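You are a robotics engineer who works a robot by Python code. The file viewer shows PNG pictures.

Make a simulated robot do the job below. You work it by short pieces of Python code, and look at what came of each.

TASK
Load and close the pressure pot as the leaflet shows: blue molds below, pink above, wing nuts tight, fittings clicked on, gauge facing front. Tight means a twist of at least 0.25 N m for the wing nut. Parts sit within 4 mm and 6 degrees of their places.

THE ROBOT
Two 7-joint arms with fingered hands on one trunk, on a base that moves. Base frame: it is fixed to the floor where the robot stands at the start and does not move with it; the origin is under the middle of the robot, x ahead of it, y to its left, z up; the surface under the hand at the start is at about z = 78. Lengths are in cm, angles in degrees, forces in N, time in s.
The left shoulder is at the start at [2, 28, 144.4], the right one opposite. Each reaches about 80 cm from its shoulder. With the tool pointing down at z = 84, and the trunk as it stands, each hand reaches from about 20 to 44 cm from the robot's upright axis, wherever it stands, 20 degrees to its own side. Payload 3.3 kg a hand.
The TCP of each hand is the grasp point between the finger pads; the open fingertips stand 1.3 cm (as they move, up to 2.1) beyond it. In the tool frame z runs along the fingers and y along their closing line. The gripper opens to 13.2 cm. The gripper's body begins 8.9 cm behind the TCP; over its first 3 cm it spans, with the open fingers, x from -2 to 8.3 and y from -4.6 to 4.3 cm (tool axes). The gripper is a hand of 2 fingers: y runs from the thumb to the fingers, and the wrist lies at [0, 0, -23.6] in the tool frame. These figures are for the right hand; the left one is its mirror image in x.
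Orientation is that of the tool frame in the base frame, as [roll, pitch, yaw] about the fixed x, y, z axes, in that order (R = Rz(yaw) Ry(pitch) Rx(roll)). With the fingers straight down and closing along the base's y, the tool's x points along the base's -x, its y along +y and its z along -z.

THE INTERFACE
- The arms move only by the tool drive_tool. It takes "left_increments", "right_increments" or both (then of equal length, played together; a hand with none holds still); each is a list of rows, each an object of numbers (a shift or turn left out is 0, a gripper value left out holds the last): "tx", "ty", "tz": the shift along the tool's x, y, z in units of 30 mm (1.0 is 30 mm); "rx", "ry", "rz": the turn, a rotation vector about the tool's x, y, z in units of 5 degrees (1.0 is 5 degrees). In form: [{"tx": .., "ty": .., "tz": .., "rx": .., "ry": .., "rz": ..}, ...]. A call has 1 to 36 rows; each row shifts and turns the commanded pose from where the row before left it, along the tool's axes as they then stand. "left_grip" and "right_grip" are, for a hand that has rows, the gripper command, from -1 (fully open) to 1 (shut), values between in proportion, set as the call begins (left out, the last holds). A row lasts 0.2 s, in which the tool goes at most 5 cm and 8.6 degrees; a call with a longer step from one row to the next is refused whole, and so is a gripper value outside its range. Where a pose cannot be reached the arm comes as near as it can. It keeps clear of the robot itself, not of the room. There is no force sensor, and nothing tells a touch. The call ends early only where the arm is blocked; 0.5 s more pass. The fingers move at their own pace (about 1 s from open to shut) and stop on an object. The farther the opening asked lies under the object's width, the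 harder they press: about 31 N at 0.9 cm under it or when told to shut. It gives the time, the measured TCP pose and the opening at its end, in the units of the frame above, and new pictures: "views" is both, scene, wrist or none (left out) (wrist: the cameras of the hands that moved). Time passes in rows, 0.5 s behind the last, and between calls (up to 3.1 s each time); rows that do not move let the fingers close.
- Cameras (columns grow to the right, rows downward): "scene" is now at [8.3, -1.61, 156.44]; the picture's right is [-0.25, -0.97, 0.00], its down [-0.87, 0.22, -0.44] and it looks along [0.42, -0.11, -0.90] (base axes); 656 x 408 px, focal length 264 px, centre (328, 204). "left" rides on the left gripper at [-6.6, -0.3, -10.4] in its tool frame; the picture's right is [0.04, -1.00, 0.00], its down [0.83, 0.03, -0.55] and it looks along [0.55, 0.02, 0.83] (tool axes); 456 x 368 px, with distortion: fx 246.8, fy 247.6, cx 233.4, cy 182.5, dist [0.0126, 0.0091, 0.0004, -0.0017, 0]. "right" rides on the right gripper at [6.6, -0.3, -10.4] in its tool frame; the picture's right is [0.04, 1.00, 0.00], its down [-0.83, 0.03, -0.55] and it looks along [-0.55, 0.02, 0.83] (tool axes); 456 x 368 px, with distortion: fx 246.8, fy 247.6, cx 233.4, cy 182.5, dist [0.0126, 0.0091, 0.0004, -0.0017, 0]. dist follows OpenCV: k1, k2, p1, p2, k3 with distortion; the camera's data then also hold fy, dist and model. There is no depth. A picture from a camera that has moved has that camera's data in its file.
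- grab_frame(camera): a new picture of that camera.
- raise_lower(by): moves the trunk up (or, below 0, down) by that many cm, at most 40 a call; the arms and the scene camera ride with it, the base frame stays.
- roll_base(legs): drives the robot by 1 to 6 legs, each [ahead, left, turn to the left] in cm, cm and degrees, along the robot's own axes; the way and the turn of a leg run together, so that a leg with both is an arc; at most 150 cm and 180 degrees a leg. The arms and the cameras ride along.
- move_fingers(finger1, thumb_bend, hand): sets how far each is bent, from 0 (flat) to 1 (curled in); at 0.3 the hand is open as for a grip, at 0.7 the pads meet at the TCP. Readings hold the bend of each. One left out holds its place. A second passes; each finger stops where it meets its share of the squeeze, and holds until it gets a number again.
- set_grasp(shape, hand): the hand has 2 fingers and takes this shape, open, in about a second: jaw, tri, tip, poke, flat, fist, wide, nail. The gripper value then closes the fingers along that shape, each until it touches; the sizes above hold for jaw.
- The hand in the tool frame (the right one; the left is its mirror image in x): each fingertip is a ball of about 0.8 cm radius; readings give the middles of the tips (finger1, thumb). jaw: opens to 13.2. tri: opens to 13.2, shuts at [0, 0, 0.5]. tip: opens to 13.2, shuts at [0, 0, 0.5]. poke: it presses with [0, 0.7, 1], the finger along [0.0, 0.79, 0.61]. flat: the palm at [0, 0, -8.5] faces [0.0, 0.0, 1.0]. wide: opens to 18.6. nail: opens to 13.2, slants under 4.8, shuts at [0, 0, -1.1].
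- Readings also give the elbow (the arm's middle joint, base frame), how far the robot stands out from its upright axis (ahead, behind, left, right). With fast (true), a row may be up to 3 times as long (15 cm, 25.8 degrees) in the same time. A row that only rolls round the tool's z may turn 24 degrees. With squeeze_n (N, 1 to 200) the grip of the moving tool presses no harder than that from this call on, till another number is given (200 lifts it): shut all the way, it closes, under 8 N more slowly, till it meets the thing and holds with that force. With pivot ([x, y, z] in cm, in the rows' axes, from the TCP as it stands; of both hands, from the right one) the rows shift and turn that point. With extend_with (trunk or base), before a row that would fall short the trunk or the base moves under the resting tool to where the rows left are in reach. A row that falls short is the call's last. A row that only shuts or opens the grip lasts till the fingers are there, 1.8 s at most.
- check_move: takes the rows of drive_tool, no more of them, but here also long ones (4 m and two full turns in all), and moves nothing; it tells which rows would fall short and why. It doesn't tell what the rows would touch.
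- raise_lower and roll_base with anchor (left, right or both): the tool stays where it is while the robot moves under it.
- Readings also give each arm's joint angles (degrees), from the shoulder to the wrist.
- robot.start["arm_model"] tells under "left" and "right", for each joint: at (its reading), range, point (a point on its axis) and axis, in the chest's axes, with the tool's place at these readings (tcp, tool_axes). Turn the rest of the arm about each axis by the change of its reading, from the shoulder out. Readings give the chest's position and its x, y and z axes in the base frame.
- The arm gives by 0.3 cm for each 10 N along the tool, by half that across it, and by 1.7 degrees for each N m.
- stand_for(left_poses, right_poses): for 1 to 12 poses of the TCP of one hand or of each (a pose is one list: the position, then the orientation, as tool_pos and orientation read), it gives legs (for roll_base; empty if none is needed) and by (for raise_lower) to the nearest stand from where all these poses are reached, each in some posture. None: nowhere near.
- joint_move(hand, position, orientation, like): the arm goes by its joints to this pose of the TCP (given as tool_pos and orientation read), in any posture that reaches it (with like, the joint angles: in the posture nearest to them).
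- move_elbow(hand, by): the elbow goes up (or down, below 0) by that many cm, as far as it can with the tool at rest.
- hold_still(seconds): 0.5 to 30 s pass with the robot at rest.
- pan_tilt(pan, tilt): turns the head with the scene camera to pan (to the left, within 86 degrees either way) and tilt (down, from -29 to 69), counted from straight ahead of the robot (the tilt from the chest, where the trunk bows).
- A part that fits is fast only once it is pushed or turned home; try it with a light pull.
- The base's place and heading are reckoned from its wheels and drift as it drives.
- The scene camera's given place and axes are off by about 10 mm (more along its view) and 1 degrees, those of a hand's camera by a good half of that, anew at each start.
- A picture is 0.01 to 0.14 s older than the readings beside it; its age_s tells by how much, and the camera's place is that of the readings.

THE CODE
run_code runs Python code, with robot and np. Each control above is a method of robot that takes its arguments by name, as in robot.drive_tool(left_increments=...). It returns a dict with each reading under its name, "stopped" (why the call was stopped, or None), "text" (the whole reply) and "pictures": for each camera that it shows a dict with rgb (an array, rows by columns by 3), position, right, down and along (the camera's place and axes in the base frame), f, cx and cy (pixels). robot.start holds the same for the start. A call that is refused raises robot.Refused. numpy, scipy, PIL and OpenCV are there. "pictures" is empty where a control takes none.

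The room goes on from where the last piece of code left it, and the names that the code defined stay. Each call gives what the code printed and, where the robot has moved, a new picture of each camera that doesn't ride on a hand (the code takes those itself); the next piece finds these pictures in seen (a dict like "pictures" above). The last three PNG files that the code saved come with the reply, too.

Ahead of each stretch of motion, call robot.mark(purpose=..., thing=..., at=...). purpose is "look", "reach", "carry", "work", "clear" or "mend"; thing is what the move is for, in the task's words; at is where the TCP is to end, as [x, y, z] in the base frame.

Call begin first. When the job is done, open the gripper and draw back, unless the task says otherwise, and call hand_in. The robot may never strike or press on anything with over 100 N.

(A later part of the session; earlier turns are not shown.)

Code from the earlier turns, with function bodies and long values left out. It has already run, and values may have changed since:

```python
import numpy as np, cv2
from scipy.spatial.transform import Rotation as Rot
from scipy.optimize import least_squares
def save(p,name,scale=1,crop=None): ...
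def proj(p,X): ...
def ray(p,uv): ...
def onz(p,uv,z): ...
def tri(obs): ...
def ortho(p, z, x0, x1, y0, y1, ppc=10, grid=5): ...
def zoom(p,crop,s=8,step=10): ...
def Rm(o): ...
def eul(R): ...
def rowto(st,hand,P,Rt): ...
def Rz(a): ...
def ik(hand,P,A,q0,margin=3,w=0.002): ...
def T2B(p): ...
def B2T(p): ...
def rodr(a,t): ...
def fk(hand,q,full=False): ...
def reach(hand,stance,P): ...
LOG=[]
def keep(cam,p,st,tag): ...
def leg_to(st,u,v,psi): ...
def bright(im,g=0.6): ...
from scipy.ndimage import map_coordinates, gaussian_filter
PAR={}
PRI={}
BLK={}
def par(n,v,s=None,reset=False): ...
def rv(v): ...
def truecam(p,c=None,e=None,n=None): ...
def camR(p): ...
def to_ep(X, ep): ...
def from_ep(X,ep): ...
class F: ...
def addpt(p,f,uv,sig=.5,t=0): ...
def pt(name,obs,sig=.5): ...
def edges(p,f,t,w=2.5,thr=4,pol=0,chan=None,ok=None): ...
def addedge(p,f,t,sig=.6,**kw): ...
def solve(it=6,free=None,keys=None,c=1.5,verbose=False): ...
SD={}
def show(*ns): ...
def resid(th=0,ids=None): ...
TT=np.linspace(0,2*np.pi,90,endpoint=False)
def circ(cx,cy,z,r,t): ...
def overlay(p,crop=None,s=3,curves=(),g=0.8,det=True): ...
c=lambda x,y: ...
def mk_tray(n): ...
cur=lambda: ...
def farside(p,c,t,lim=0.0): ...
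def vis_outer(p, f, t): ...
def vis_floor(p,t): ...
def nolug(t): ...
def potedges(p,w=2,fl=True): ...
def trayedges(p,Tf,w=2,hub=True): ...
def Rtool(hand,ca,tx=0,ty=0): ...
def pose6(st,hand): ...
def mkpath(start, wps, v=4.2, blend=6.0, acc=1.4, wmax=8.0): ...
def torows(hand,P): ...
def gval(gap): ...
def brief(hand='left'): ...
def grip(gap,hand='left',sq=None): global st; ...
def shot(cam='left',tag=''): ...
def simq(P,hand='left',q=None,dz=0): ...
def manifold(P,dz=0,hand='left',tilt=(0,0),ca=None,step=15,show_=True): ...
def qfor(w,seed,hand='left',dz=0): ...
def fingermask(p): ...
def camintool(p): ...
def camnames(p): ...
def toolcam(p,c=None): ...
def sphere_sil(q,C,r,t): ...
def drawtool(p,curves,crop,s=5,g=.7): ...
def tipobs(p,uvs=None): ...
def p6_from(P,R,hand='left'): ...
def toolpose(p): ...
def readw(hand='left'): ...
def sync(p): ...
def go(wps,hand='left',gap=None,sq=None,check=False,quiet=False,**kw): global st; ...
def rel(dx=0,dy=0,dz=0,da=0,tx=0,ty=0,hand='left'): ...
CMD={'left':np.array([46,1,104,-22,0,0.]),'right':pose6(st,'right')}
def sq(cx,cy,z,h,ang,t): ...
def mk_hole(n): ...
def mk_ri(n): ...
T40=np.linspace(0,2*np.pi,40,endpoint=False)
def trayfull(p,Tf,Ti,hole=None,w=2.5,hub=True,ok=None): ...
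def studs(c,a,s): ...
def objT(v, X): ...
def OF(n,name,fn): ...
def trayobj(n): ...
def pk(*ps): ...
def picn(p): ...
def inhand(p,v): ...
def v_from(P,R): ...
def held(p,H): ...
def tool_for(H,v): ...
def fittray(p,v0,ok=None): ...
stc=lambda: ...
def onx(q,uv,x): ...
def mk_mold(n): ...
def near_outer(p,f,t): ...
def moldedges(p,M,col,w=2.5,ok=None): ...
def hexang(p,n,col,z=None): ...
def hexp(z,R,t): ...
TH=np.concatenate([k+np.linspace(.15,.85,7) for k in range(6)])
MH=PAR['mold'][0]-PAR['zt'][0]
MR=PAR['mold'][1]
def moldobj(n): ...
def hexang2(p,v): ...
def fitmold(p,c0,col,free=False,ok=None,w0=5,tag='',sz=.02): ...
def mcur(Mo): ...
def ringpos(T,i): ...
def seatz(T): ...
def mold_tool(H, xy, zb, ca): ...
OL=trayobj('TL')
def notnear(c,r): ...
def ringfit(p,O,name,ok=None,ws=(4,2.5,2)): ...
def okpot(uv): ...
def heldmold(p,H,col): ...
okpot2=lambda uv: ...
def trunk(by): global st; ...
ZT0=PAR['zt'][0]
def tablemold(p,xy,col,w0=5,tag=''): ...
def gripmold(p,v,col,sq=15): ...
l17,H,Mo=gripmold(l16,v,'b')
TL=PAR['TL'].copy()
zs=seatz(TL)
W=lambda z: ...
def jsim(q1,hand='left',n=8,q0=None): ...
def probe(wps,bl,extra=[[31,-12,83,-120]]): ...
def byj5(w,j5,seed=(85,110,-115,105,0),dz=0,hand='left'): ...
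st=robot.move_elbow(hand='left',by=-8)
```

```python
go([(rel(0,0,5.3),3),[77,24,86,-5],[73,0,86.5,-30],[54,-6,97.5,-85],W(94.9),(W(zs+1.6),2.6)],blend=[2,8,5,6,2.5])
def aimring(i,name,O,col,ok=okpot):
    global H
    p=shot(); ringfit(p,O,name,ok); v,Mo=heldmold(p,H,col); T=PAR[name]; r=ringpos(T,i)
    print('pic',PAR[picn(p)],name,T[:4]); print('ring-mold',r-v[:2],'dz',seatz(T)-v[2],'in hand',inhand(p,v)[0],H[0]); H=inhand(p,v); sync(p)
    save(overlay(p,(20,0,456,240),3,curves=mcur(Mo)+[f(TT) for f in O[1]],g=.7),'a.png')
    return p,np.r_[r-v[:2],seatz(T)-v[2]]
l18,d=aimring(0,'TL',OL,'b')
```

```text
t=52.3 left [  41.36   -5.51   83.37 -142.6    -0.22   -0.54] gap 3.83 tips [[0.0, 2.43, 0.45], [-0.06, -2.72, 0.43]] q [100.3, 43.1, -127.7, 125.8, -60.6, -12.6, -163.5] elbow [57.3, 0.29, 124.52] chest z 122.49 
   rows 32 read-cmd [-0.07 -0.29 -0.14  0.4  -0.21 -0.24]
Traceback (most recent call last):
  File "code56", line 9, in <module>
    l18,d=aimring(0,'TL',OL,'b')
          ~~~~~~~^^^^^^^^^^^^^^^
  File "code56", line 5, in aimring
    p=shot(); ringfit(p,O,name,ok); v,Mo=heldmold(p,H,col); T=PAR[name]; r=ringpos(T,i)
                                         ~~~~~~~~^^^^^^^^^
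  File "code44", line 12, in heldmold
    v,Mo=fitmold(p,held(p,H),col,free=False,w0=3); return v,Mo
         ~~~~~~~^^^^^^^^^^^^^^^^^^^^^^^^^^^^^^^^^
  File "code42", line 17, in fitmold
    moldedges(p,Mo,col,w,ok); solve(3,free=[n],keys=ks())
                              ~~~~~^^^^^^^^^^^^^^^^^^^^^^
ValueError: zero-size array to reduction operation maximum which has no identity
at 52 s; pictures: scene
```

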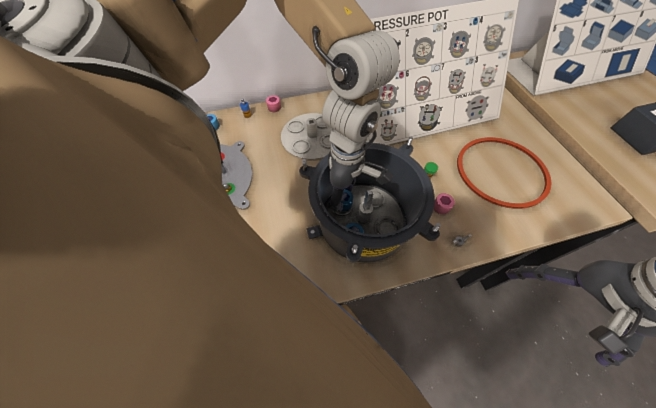

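```python
l18=LOG[-1]; v=held(l18,H); par('tmp',v,reset=True); Mo=moldobj('tmp'); print(v,PAR[picn(l18)])
save(overlay(l18,curves=mcur(Mo)+[f(TT) for f in OL[1]],g=.7),'a.png')
```

```text
[  41.51   -5.47   81.02 -168.63   -0.3    -0.17] [0.01 0.   0.01 0.03 0.03 0.02]
at 52 s; pictures: a.png
```

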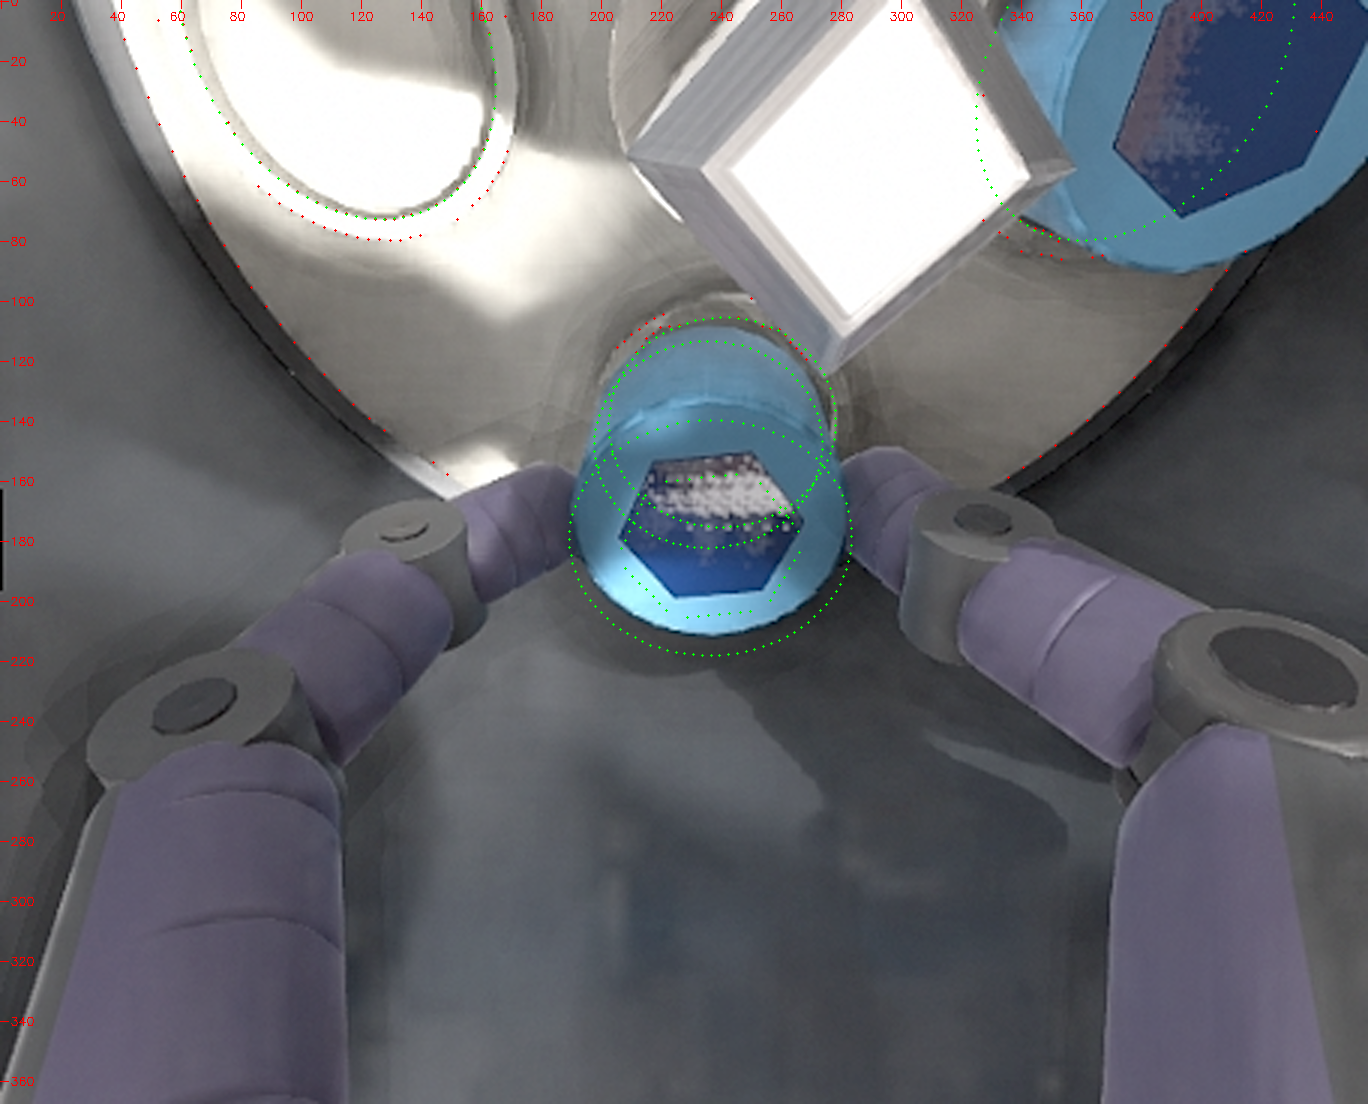

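```python
v,Mo=fitmold(l18,held(l18,(H[0]+[-.15,0,.3],H[1])),'b',free=True,w0=5); print(v,inhand(l18,v)[0],H[0],SD['m%d'%l18['id']])
v17,_=fitmold(l17,held(l17,H),'b',free=True,w0=3); print(v17,inhand(l17,v17)[0])
print(ringpos(PAR['TL'],0),seatz(PAR['TL']))
save(overlay(l18,(160,80,320,230),7,curves=mcur(Mo),g=.7),'a.png')
```

```text
[ 40.71  -6.04  80.66 -24.67  -1.84   0.53] [-0.95 -0.05  2.87] [ 0.04 -0.02  2.5 ] [0.18 0.13 0.13 1.98 1.98 2.85]
[ 71.17  41.73  78.21 -25.77  -0.14  -1.27] [-0.09 -0.03  2.4 ]
[41.43 -5.19] 79.36842510020192
at 52 s; pictures: a.png
```

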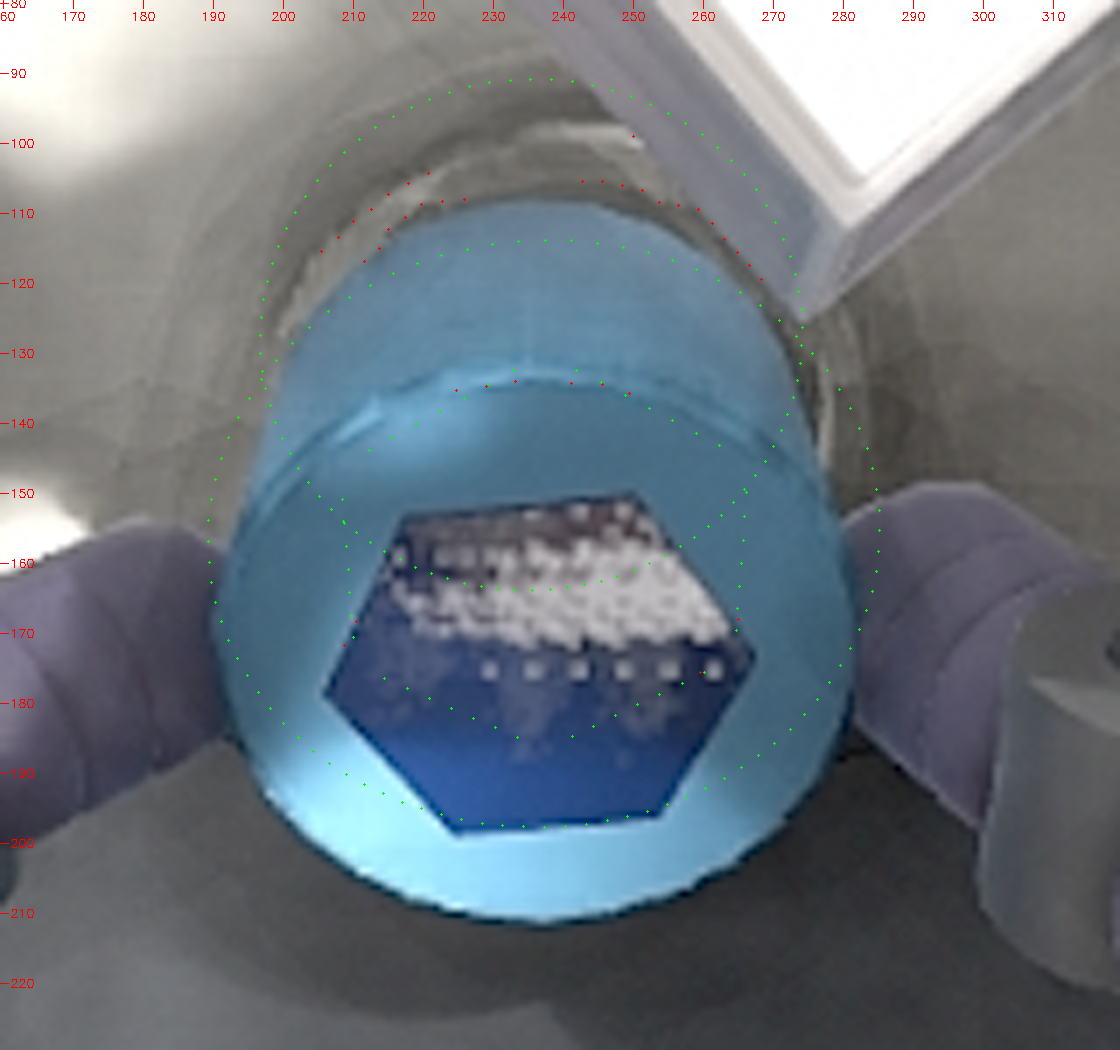

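```python
def colimg(p,col):
    im=p['rgb'].astype(float); s=im.sum(-1)+30
    return 300*((im[...,1]*.6+im[...,2]*.4-im[...,0])/s) if col=='b' else 300*((im[...,0]-im[...,1]*1.3+.3*im[...,2])/s)
def moldsil(p,v):
    q=truecam(p); top=objT(v,circ(0,0,MH,MR,T40)); bot=objT(v,circ(0,0,0,MR,T40)); n=top-top.mean(0); d=q['position']-top; d[:,2]=0
    c=(n*d).sum(1)/np.linalg.norm(d,axis=1)/MR; a=proj(q,top); b=proj(q,bot)
    na=a-a.mean(0); nb=b-b.mean(0); uv=np.vstack([a[c<0],b[c>.2]]); nn=np.vstack([na[c<0],nb[c>.2]]); return uv,nn/np.linalg.norm(nn,axis=1)[:,None]
def coarse(p,v,col,offs):
    C=colimg(p,col); best=None
    for o in offs:
        w=v.copy(); w[:3]+=o; uv,nn=moldsil(p,w); f=lambda x:map_coordinates(C,[x[:,1],x[:,0]],order=1,mode='nearest')
        s=np.clip(f(uv-1.5*nn)-f(uv+1.5*nn),-20,25).mean()
        if best is None or s>best[0]: best=(s,w)
    return best
def moldedges(p,M,col,w=2.5,ok=None):
    pp=dict(p); C=colimg(p,col); c=near_outer(p,M[0],TT)
    # normals in the world: use the object's own yaw
    q=truecam(p); X=M[0](TT); n=X-X.mean(0); d=q['position']-X; d[:,2]=0; c=(n*d).sum(1)/np.linalg.norm(d,axis=1)/np.linalg.norm(n,axis=1)
    pp['rgb']=np.repeat(C[...,None],3,-1)
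    if p['cam']!='scene':
        if 'fm' not in p: p['fm']=fingermask(p)
        pp['fm']=cv2.erode(p['fm'],np.ones((9,9),np.uint8))
    a=addedge(pp,M[0],TT[c<-.05],w=w,thr=4,pol=-1,ok=ok); b=addedge(pp,M[1],TT[c>.25],w=w,thr=4,pol=-1,sig=.8,ok=ok); return a,b
def fitmold(p,c0,col,free=False,ok=None,w0=3,tag='',sz=.02,tilt=None):
    tilt=(3 if free else .01) if tilt is None else tilt
    n='m%d%s'%(p['id'],tag); par(n,c0,[1,1,.4 if free else sz,30,tilt,tilt],reset=True); Mo=moldobj(n)
    for k in pk(p):
        if k[1].startswith(n): BLK.pop(k)
    ks=lambda:[k for k in pk(p) if k[1].startswith(n)]
    for w in (w0,2.5):
        moldedges(p,Mo,col,w,ok); solve(3,free=[n],keys=ks())
    PAR[n][3]=hexang2(p,PAR[n]); PRI[n][0][3]=PAR[n][3]
    for w in (2,2):
        moldedges(p,Mo,col,w,ok); addedge(p,Mo[2],TH,w=w,thr=8,pol=1,chan=[0,1,0],ok=ok,sig=1); solve(3,free=[n],keys=ks())
    return PAR[n].copy(),Mo
def heldmold(p,H,col):
    P,R=toolpose(p); v=held(p,H)
    offs=[R@[x,y,0]-[0,0,z] for x in np.arange(-.4,.41,.1) for y in (-.1,0,.1) for z in np.arange(-.2,.81,.1)]
    s,v=coarse(p,v,col,offs); return fitmold(p,v,col,free=True,tilt=1.5)
def tablemold(p,xy,col,w0=3,tag='',rad=.5):
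    g=np.arange(-rad,rad+.01,.1 if rad<=.6 else .2); s,v=coarse(p,np.r_[xy[:2],ZT0,0,0,0],col,[[x,y,0] for x in g for y in g]); return fitmold(p,v,col,w0=w0,tag=tag)
for p in (l17,l18):
    v,Mo=heldmold(p,H,'b'); print(v,inhand(p,v)[0],SD['m%d'%p['id']])
print(ringpos(PAR['TL'],0),seatz(PAR['TL']))
save(overlay(l18,(160,80,320,230),7,curves=mcur(Mo),g=.7),'a.png')
```

```text
[ 71.11  41.74  78.15 -25.86   0.11  -0.79] [-0.04 -0.02  2.46] [0.01 0.01 0.02 1.33 0.34 0.3 ]
[41.32 -5.55 80.81 11.29  0.62  0.14] [-0.16 -0.07  2.71] [0.01 0.01 0.02 1.37 0.32 0.32]
[41.43 -5.19] 79.36842510020192
at 52 s; pictures: a.png
```

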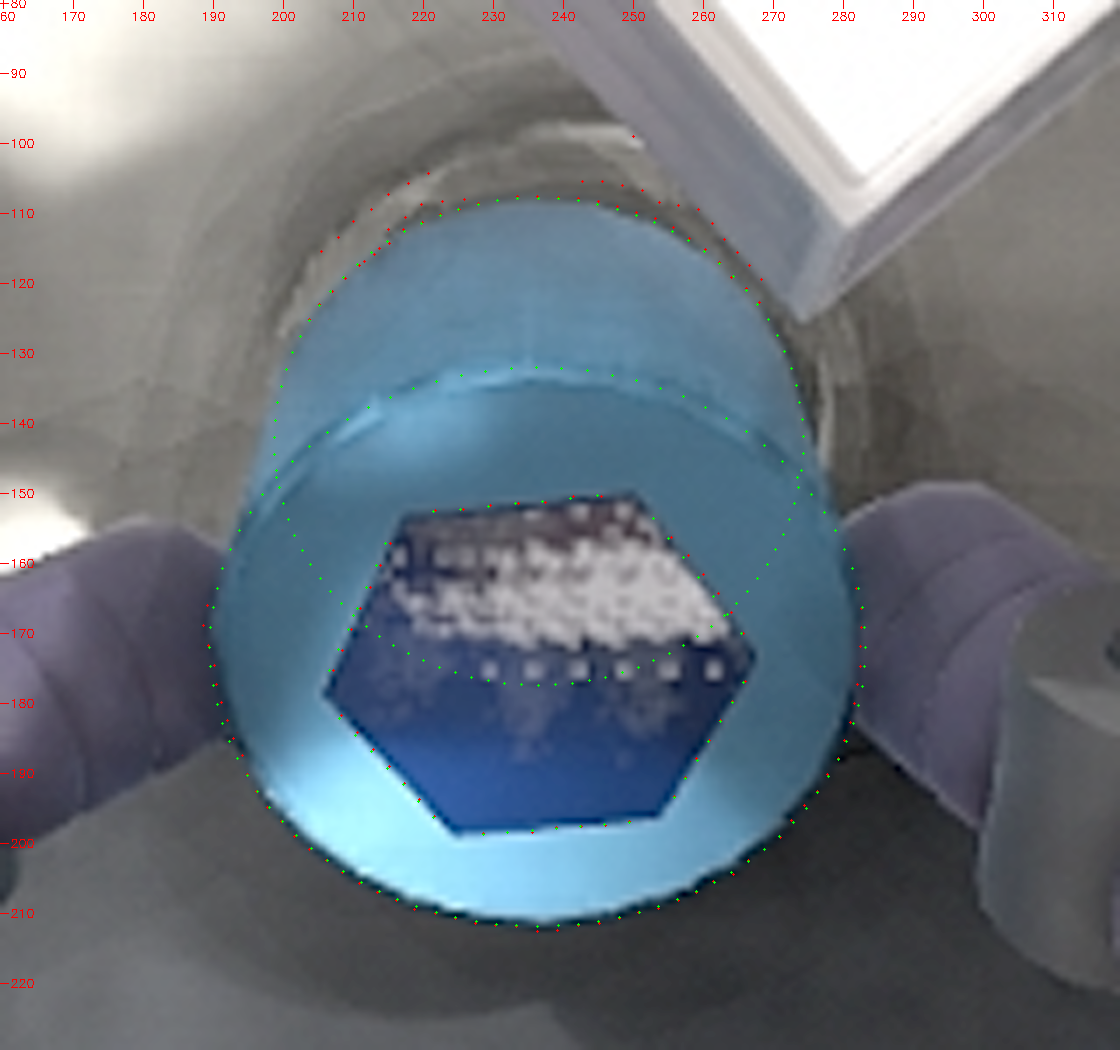

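```python
H=inhand(l18,v); sync(l18); T=PAR['TL']; d=np.r_[ringpos(T,0)-v[:2],seatz(T)-v[2]]; print(d)
def setdown(d,extra=.03):
    go([(rel(d[0],d[1],-.45),.6),(rel(d[0],d[1],d[2]+extra),.7)],blend=.15)
setdown(d)
l19=shot(); v,Mo=heldmold(l19,H,'b'); print(v,ringpos(T,0),seatz(T),inhand(l19,v)[0],H[0])
save(overlay(l19,(20,0,456,240),3,curves=mcur(Mo)+[f(TT) for f in OL[1]],g=.7),'a.png')
```

```text
sync: seen-cmd [ 0.03 -0.28  0.02  0.29 -0.3  -0.17]  read-cmd [-0.07 -0.29 -0.14  0.4  -0.21 -0.24]
[ 0.11  0.36 -1.45]
t=53.2 left [  41.55   -5.29   82.35 -142.6    -0.22   -0.54] gap 3.82 tips [[0.0, 2.43, 0.45], [-0.06, -2.72, 0.43]] q [98.1, 43.3, -128.2, 124.7, -59.4, -14.4, -164.9] elbow [57.48, 0.33, 123.74] chest z 122.5 
   rows 3 read-cmd [-0.03 -0.15  0.24  0.1   0.09 -0.07]
[41.46 -5.48 79.72 10.21 -0.09 -0.06] [41.43 -5.19] 79.36842510020192 [-0.14 -0.05  2.7 ] [-0.16 -0.07  2.71]
at 53 s; pictures: scene, a.png
```

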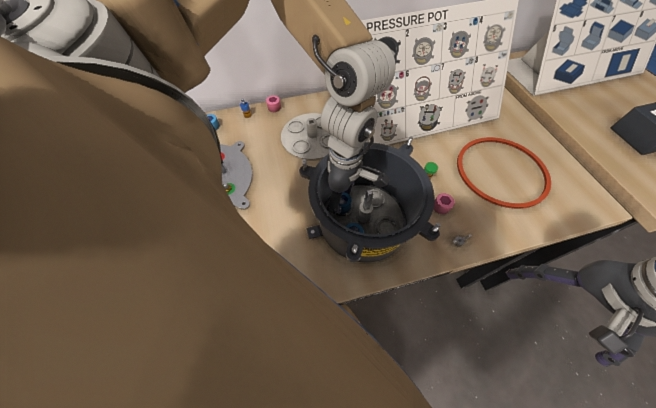

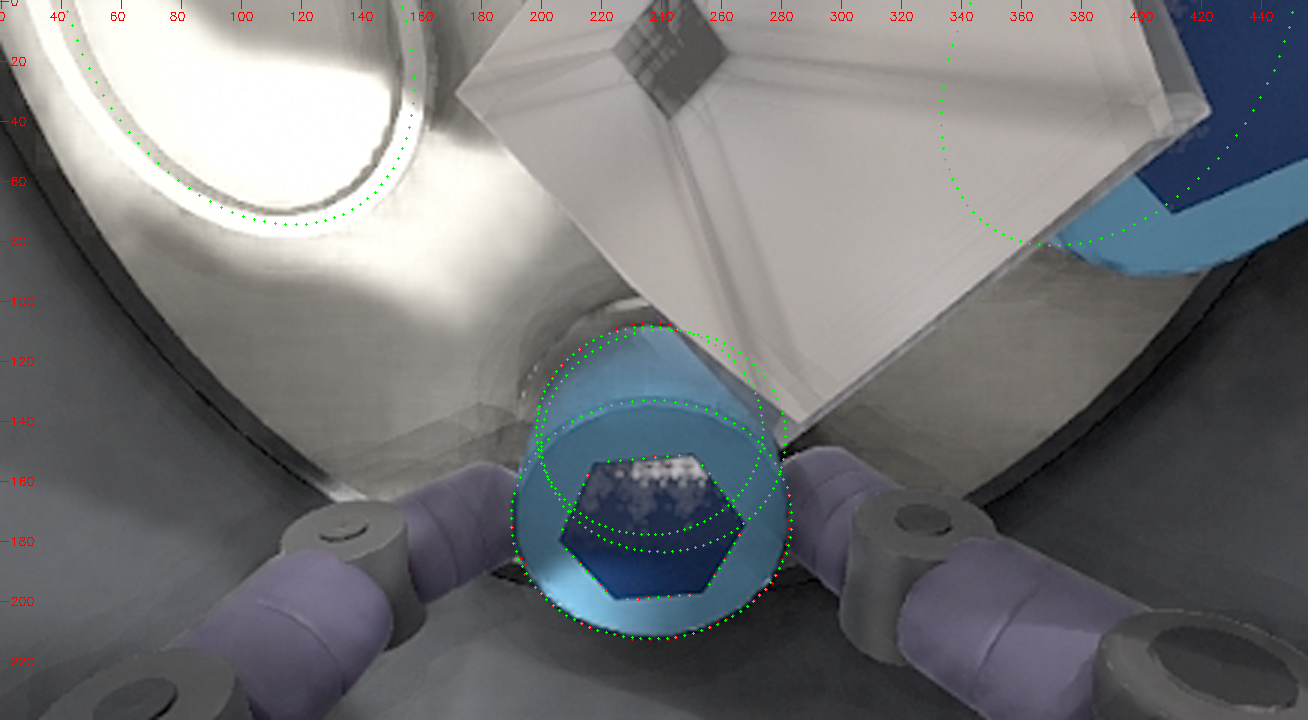

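```python
def postmask(p,margin=6):
    q=truecam(p); X=np.vstack([sq(*PAR['potc'],z,h,PAR['pota'][0],np.arange(4.)) for z,h in [(PAR['post'][2],.45),(89.5,.65),(84,.65)]])
    uv=proj(q,X); uv=uv[uv[:,0]>-5000].clip(-3000,3000); m=np.zeros(p['rgb'].shape[:2],np.uint8); cv2.fillConvexPoly(m,cv2.convexHull(uv.astype(np.int32)),1)
    return cv2.dilate(m,np.ones((2*margin+1,)*2,np.uint8))
def okauto(p):
    m=postmask(p,12)|cv2.dilate(((colimg(p,'b')>12)|(colimg(p,'p')>20)).astype(np.uint8),np.ones((5,5),np.uint8)); Hh,Ww=m.shape
    return lambda uv:m[np.clip(uv[:,1],0,Hh-1).astype(int),np.clip(uv[:,0],0,Ww-1).astype(int)]==0
par('TL',TL,[.04,.04,.04,.3,.01,.01],reset=True)
for p in (l18,l19):
    PAR[picn(p)]*=0; PRI[picn(p)]=(np.zeros(6),np.array([.12,.12,.12,.1,.1,.1]))
    ringfit(p,OL,'TL',okauto(p),ws=(6,5,3,2)); v,Mo=heldmold(p,H,'b'); T=PAR['TL']
    print(PAR[picn(p)],T,'\n mold',v,'ring',ringpos(T,0),seatz(T),'tool',p6_from(*toolpose(p)))
print(CMD['left'],readw())
save(overlay(l19,(20,0,456,240),3,curves=mcur(Mo)+[f(TT) for f in OL[1]],g=.7),'a.png')
p=robot.grab_frame(camera='left')['pictures']['left']; print(p['position'],l19['position'],p['age_s'])
save(zoom(p,(160,80,320,230),7),'b.png')
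```

```text
[ 0.    0.05 -0.    0.03  0.01 -0.01] [ 36.63  -8.35  78.97 -11.68  -0.     0.  ] 
 mold [41.35 -5.53 80.85 11.09  0.71  0.21] ring [41.46 -5.17] 79.4056181656632 tool [  41.5    -5.48   83.57 -142.72   -0.28   -0.45]
[ 0.1   0.09  0.1   0.02 -0.02 -0.  ] [ 36.62  -8.36  78.98 -11.86  -0.     0.  ] 
 mold [41.51 -5.31 79.7  10.22 -0.06 -0.06] ring [41.47 -5.2 ] 79.41238119381727 tool [  41.64   -5.26   82.39 -142.84   -0.31   -0.37]
[  41.58   -5.14   82.11 -142.71   -0.31   -0.47] [  41.55   -5.29   82.35 -142.6    -0.22   -0.54]
[36.07 -9.13 92.83] [36.07 -9.13 92.83] 0.032
at 53 s; pictures: a.png, b.png
```

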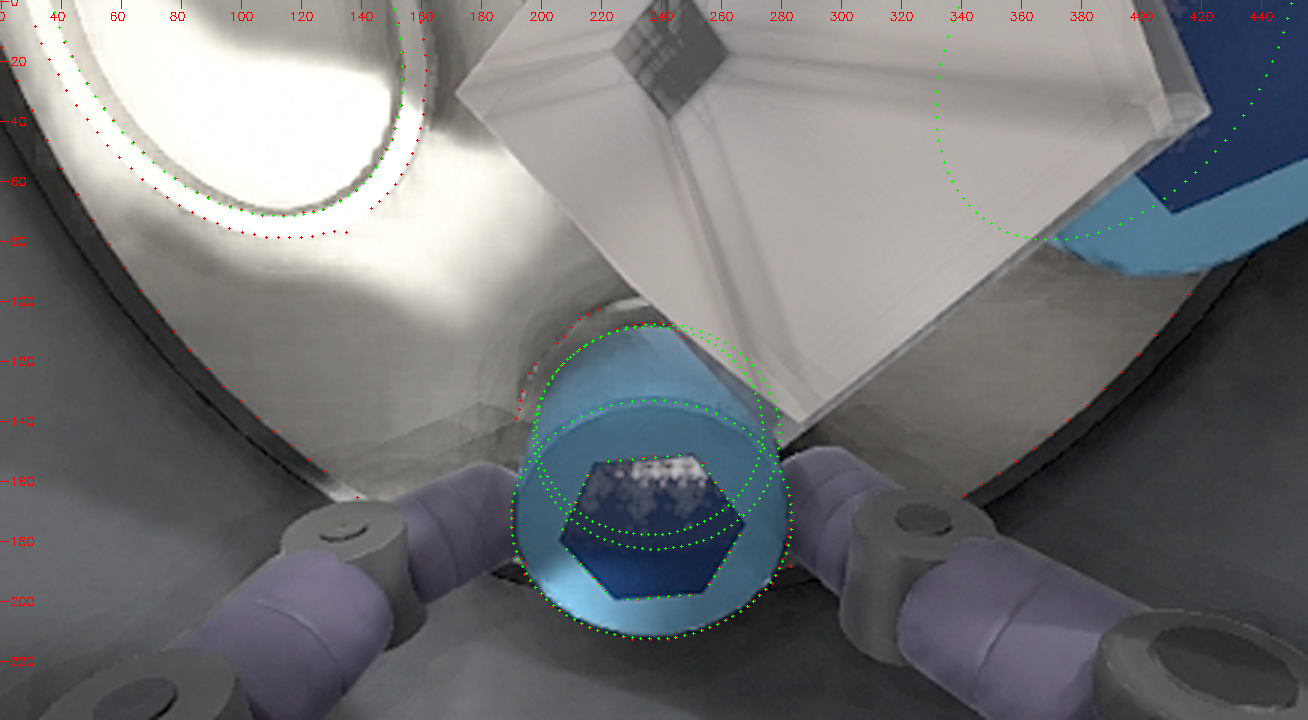

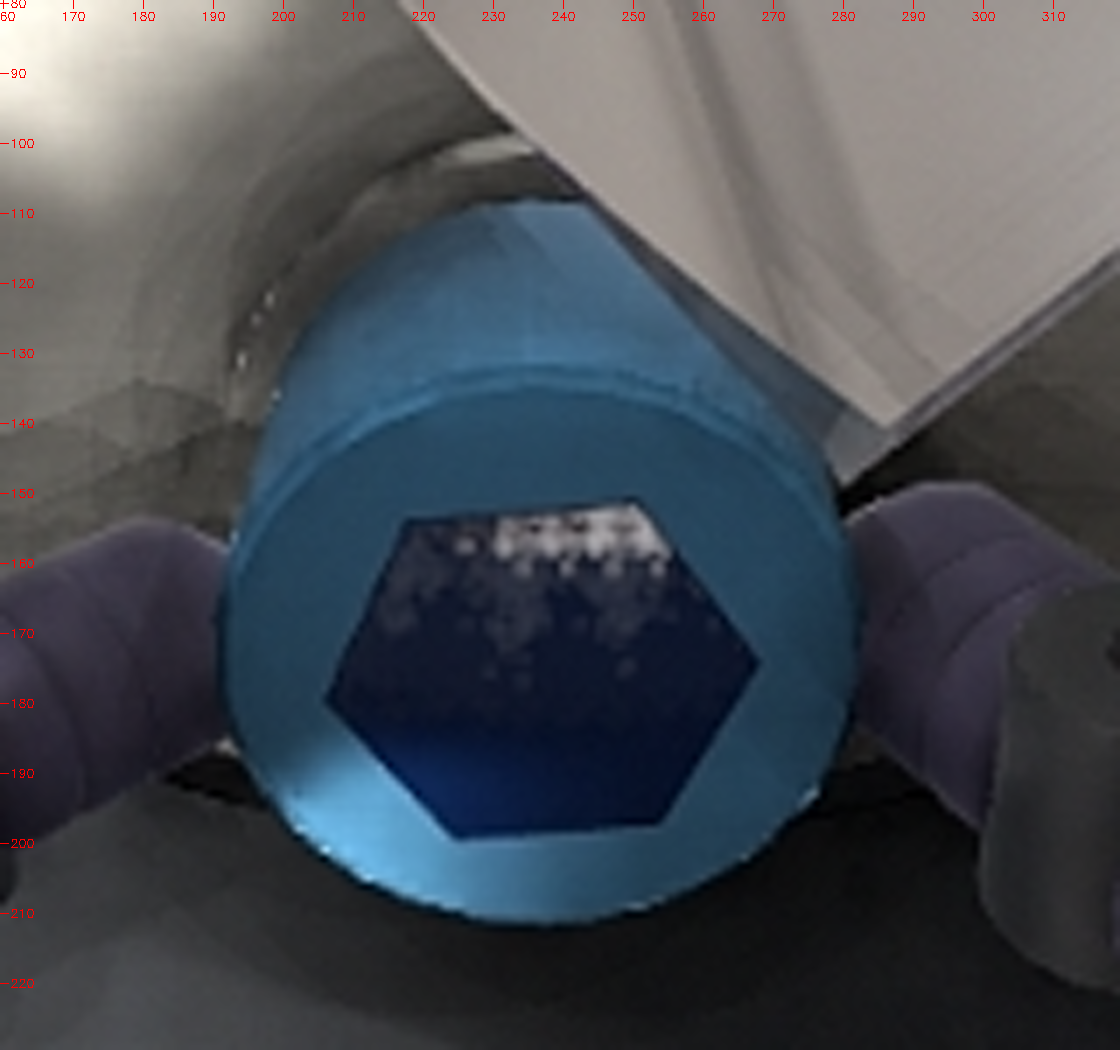

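```python
go([(rel(-.04,.12,-.15),.4)])
l20=shot(); PRI[picn(l20)]=(np.zeros(6),np.array([.12,.12,.12,.1,.1,.1])); ringfit(l20,OL,'TL',okauto(l20),ws=(6,5,3,2)); v,Mo=heldmold(l20,H,'b'); T=PAR['TL']
print(PAR[picn(l20)],'\n mold',v,'ring',ringpos(T,0),seatz(T),'tool',p6_from(*toolpose(l20)),CMD['left'],inhand(l20,v)[0])
save(overlay(l20,(20,0,456,240),3,curves=mcur(Mo)+[f(TT) for f in OL[1]],g=.7),'a.png')
```

```text
t=53.7 left [  41.54   -5.27   82.32 -142.6    -0.36   -0.52] gap 3.8 tips [[0.0, 2.43, 0.45], [-0.06, -2.72, 0.43]] q [98.0, 43.3, -128.2, 124.7, -59.3, -14.6, -164.9] elbow [57.48, 0.33, 123.74] chest z 122.47 
   rows 1 read-cmd [-0.   -0.25  0.36  0.11 -0.05 -0.05]
[ 0.09  0.1   0.09  0.02 -0.02  0.  ] 
 mold [41.49 -5.32 79.72 10.55 -0.01  0.09] ring [41.47 -5.2 ] 79.41186293079197 tool [  41.63   -5.24   82.36 -142.8    -0.43   -0.37] [  41.54   -5.02   81.96 -142.71   -0.31   -0.47] [-0.16 -0.05  2.64]
at 54 s; pictures: scene, a.png
```

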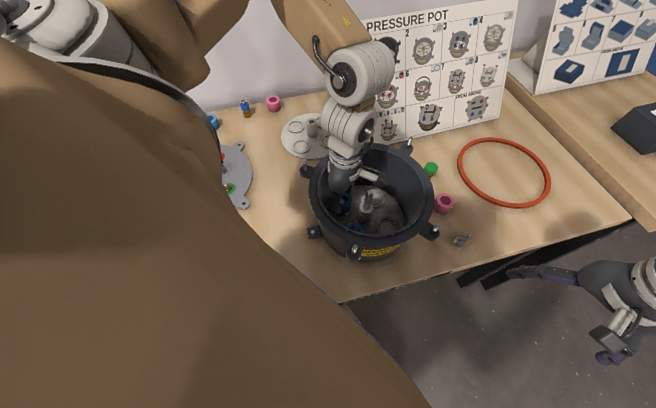

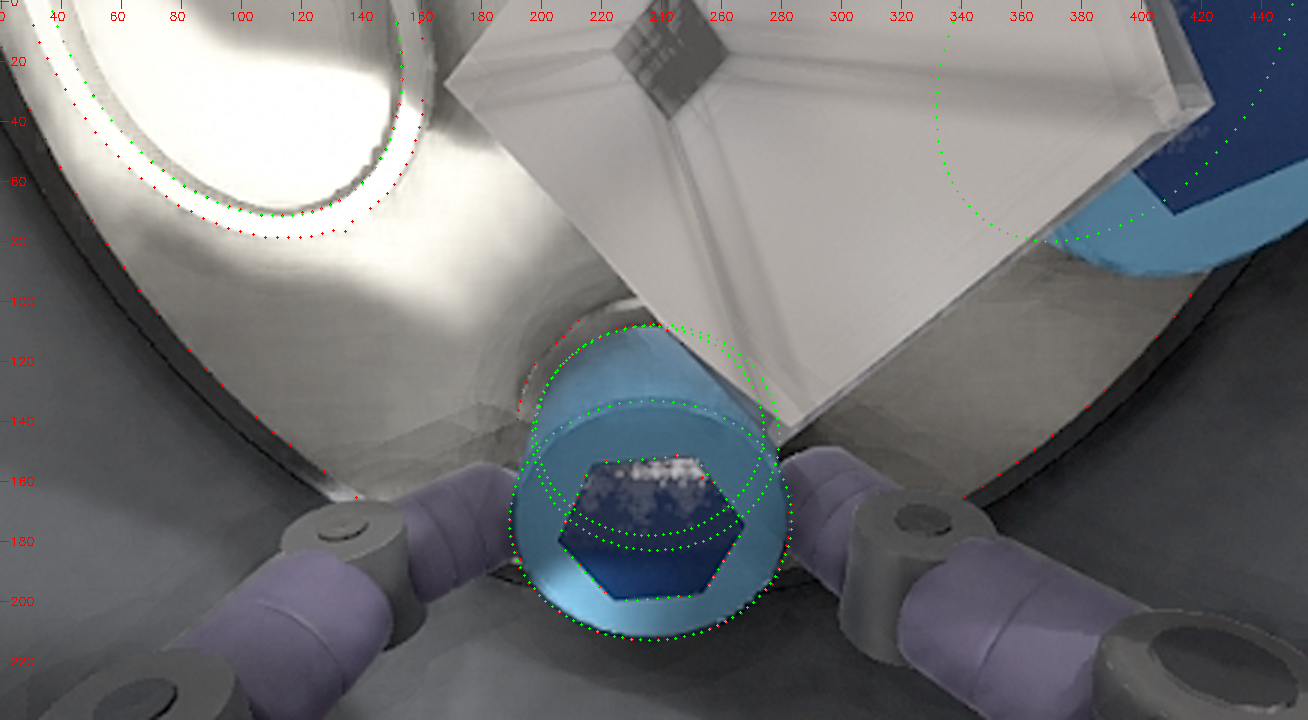

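```python
def lookring(i,name,O,col,ws=(6,5,3,2)):
    global H
    p=shot(); PRI[picn(p)]=(np.zeros(6),np.array([.12,.12,.12,.1,.1,.1])); ringfit(p,O,name,okauto(p),ws=ws); v,Mo=heldmold(p,H,col); T=PAR[name]; r=ringpos(T,i)
    d=np.r_[r-v[:2],seatz(T)-v[2]]; w=p6_from(*toolpose(p))
    print('pic',PAR[picn(p)],name,T[:4]); print('ring-mold',d,'tilt',v[4:],'in hand',inhand(p,v)[0],'was',H[0],'tool-cmd',w-CMD['left']); H=inhand(p,v)
    save(overlay(p,(20,0,456,240),3,curves=mcur(Mo)+[f(TT) for f in O[1]],g=.7),'a.png')
    return p,d
go([(rel(0,-.08,1.0),.6)])
l21,d=lookring(0,'TL',OL,'b')
```

```text
t=54.5 left [  41.51   -5.08   82.94 -142.7    -0.26   -0.32] gap 3.81 tips [[0.0, 2.43, 0.45], [-0.06, -2.72, 0.43]] q [99.3, 43.9, -127.8, 125.8, -60.2, -13.5, -164.4] elbow [57.63, 0.65, 124.22] chest z 122.46 
   rows 2 read-cmd [-0.03  0.02 -0.02  0.01  0.05  0.15]
pic [ 0.19  0.05  0.08  0.   -0.02 -0.02] TL [ 36.63  -8.37  78.98 -11.71]
ring-mold [-0.02  0.03 -0.95] tilt [0.62 0.54] in hand [-0.15 -0.07  2.73] was [-0.16 -0.07  2.71] tool-cmd [ 0.1  -0.08  0.14 -0.12  0.01  0.21]
at 54 s; pictures: scene, a.png
```

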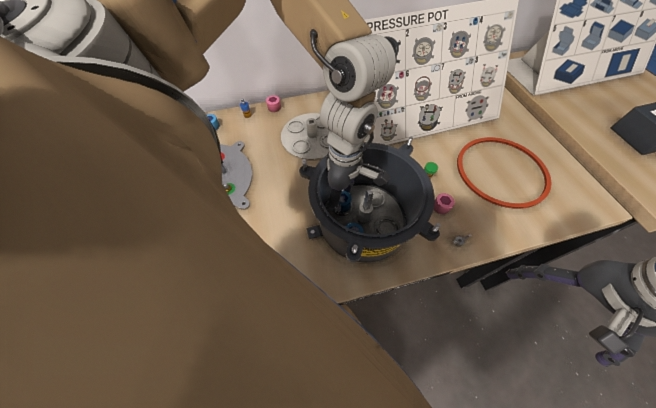

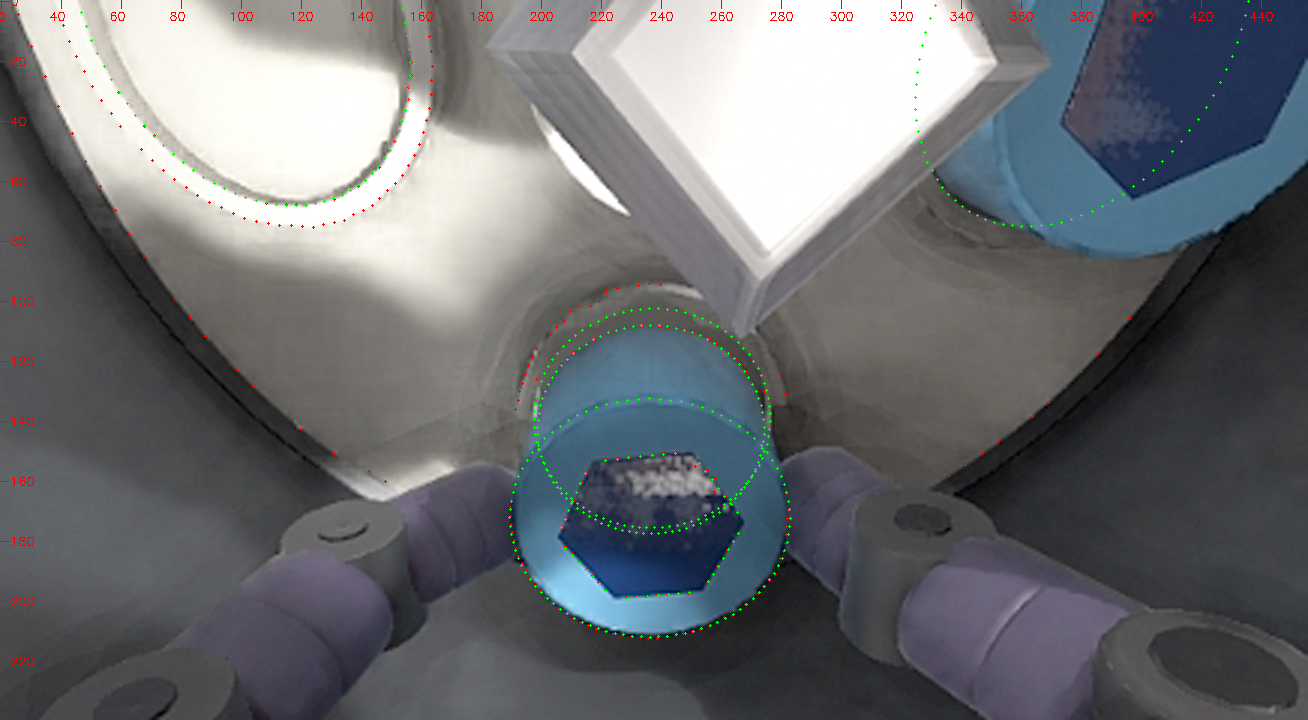

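```python
go([(rel(d[0],d[1],d[2]+.03),.5)])
l22,d=lookring(0,'TL',OL,'b')
```

```text
t=55.1 left [  41.48   -5.08   82.28 -142.7    -0.2    -0.4 ] gap 3.81 tips [[0.0, 2.43, 0.45], [-0.06, -2.72, 0.43]] q [97.9, 43.5, -128.0, 125.0, -59.5, -14.6, -164.9] elbow [57.48, 0.15, 123.64] chest z 122.47 
   rows 2 read-cmd [-0.04 -0.01  0.24  0.01  0.11  0.07]
pic [ 0.1   0.04  0.   -0.02 -0.04 -0.04] TL [ 36.63  -8.36  78.97 -11.69]
ring-mold [ 0.01 -0.02 -0.31] tilt [0.04 0.33] in hand [-0.16 -0.05  2.65] was [-0.15 -0.07  2.73] tool-cmd [ 0.07 -0.02  0.33 -0.02  0.06  0.07]
at 55 s; pictures: scene, a.png
```

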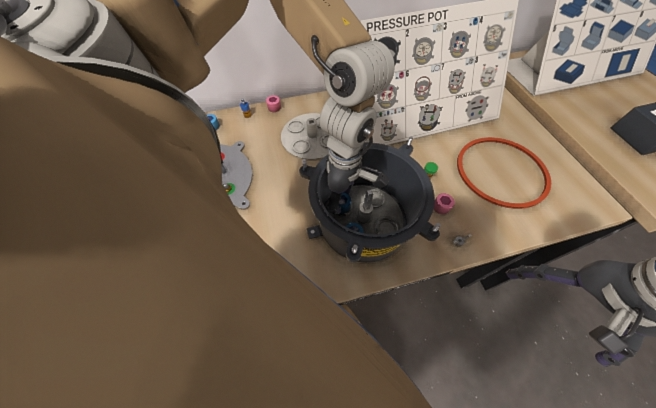

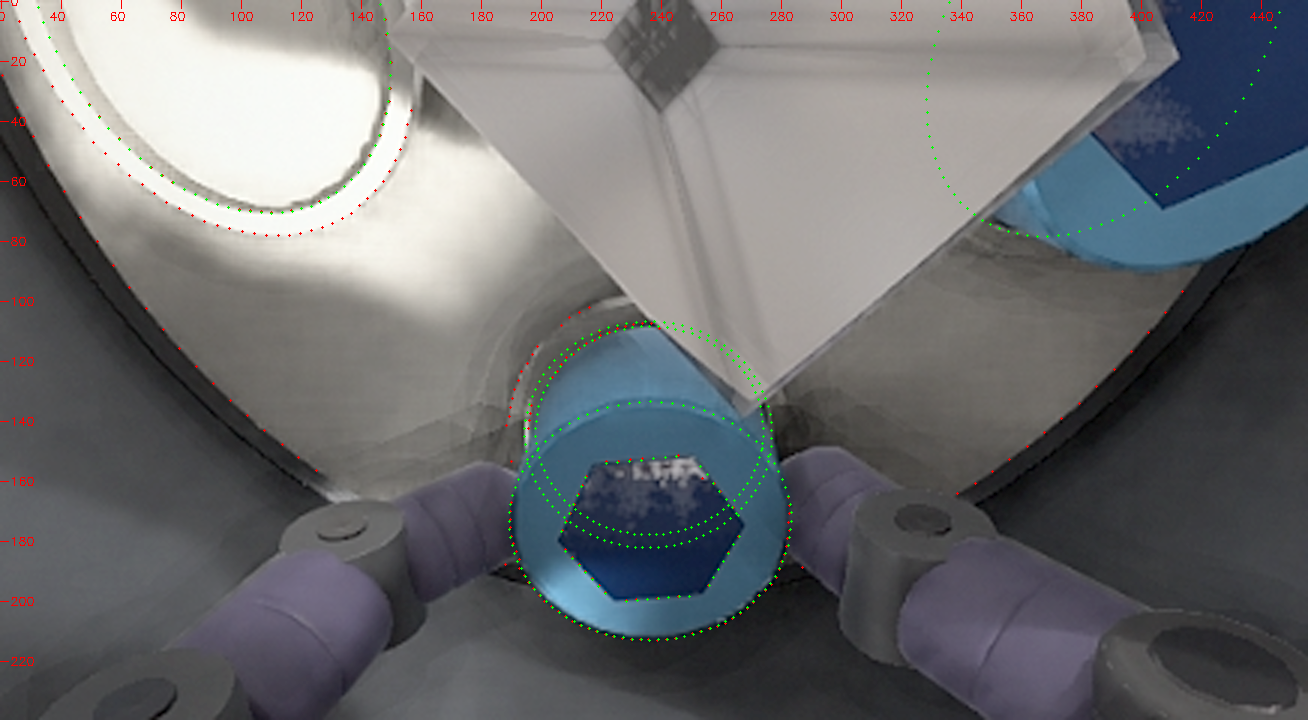

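```python
def seatz(T): return T[2]+.72
def release(thing,gap=4.9,up=14.5):
    robot.mark(purpose='clear',thing=thing,at=[float(x) for x in rel(dz=up)[:3]])
    grip(gap); go([(rel(dz=5),2.5),rel(dz=up)])
def checkmolds(p,name,O,idx,col):
    ringfit(p,O,name,okauto(p),ws=(4,3,2)); T=PAR[name]; cv=[]
    for i in idx:
        r=ringpos(T,i); v,Mo=fitmold(p,np.r_[r,seatz(T),0,0,0],col,free=True,tag='r%d'%i); cv.append(Mo[0](T40))
        print('ring',i,'offset',v[:2]-r,'dz %.2f'%(v[2]-seatz(T)),'tilt',v[4:])
    return cv
release('blue mold')
l23=shot(); cv=checkmolds(l23,'TL',OL,[0],'b'); sync(l23); save(overlay(l23,(100,0,360,200),4,curves=cv,g=.7,det=False),'a.png')
b4=PAR['b4t'][:2].copy()
wps=[[55,-6,97,-85],[73,0,90,-15],[82,12,89,50],[b4[0],b4[1],88,78]]
P=go(wps+[[b4[0],b4[1],80.7,78]],check=True); print(np.round(simq(P)[::3]))
```

```text
t=56.4 left [  41.59   -5.09   82.22 -142.7    -0.2    -0.4 ] gap 4.93 tips [[-0.04, 3.2, 0.49], [-0.04, -3.17, 0.41]] q [97.7, 43.7, -128.1, 124.9, -59.3, -14.8, -165.2] elbow [57.73, 0.4, 123.29] chest z 122.46 
t=58.1 left [  41.57   -5.24   96.5  -142.7    -0.26   -0.32] gap 4.85 tips [[-0.04, 3.2, 0.49], [0.07, -3.26, 0.47]] q [124.2, 48.0, -119.6, 137.5, -71.8, 11.1, -155.2] elbow [58.28, 4.84, 132.85] chest z 122.38 
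   rows 6 read-cmd [ 0.05 -0.17 -0.04  0.01  0.05  0.15]
ring 0 offset [ 0.01 -0.06] dz 0.67 tilt [-0.34 -0.68]
sync: seen-cmd [ 0.19 -0.06  0.06 -0.12 -0.03  0.25]  read-cmd [ 0.05 -0.17 -0.04  0.01  0.05  0.15]
32 rows; left hand would fall short: row 21, 22, 24 (row 21: joint 3, 5 at its end (1 is at the shoulder); short by 0.6 cm and 2.0 degrees; another posture of the arm reaches the last pose; with extend_with the robot looks for a place from which the rows are in reach)
[[  42.   -5.   97. -143.  124.   48. -120.  136.  -72.   11. -157.    0.    0.   58.    5.  133.]
 [  45.   -5.   97. -129.  125.   54. -122.  133.  -74.   12. -152.    0.    0.   60.    7.  132.]
 [  50.   -6.   97. -106.  128.   62. -125.  125.  -79.   12. -145.    0.    0.   62.   11.  130.]
 [  56.   -6.   97.  -82.  132.   67. -131.  116.  -81.   12. -136.    0.    0.   63.   13.  130.]
 [  62.   -4.   94.  -59.  136.   74. -140.  107.  -81.    9. -129.    0.    0.   64.   16.  128.]
 [  68.   -2.   92.  -36.  135.   79. -143.   94.  -80.    7. -122.    0.    0.   65.   18.  126.]
 [  73.    1.   90.  -12.  132.   82. -144.   80.  -78.    8. -114.    0.    0.   65.   19.  125.]
 [  77.    5.   90.   11.  135.   87. -144.   71.  -81.    5. -104.    0.    0.   65.   21.  123.]
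 [  80.    9.   89.   34.  133.   88. -144.   58.  -81.    7.  -94.    1.    1.   65.   21.  122.]
 [  83.   13.   89.   58.  132.   90. -144.   46.  -81.    9.  -83.    0.    0.   65.   22.  122.]
 [  84.   16.   84.   78.   99.   87. -134.   43.  -63.   26.  -58.    0.    0.   65.   21.  121.]]
at 58 s; pictures: scene, a.png
```

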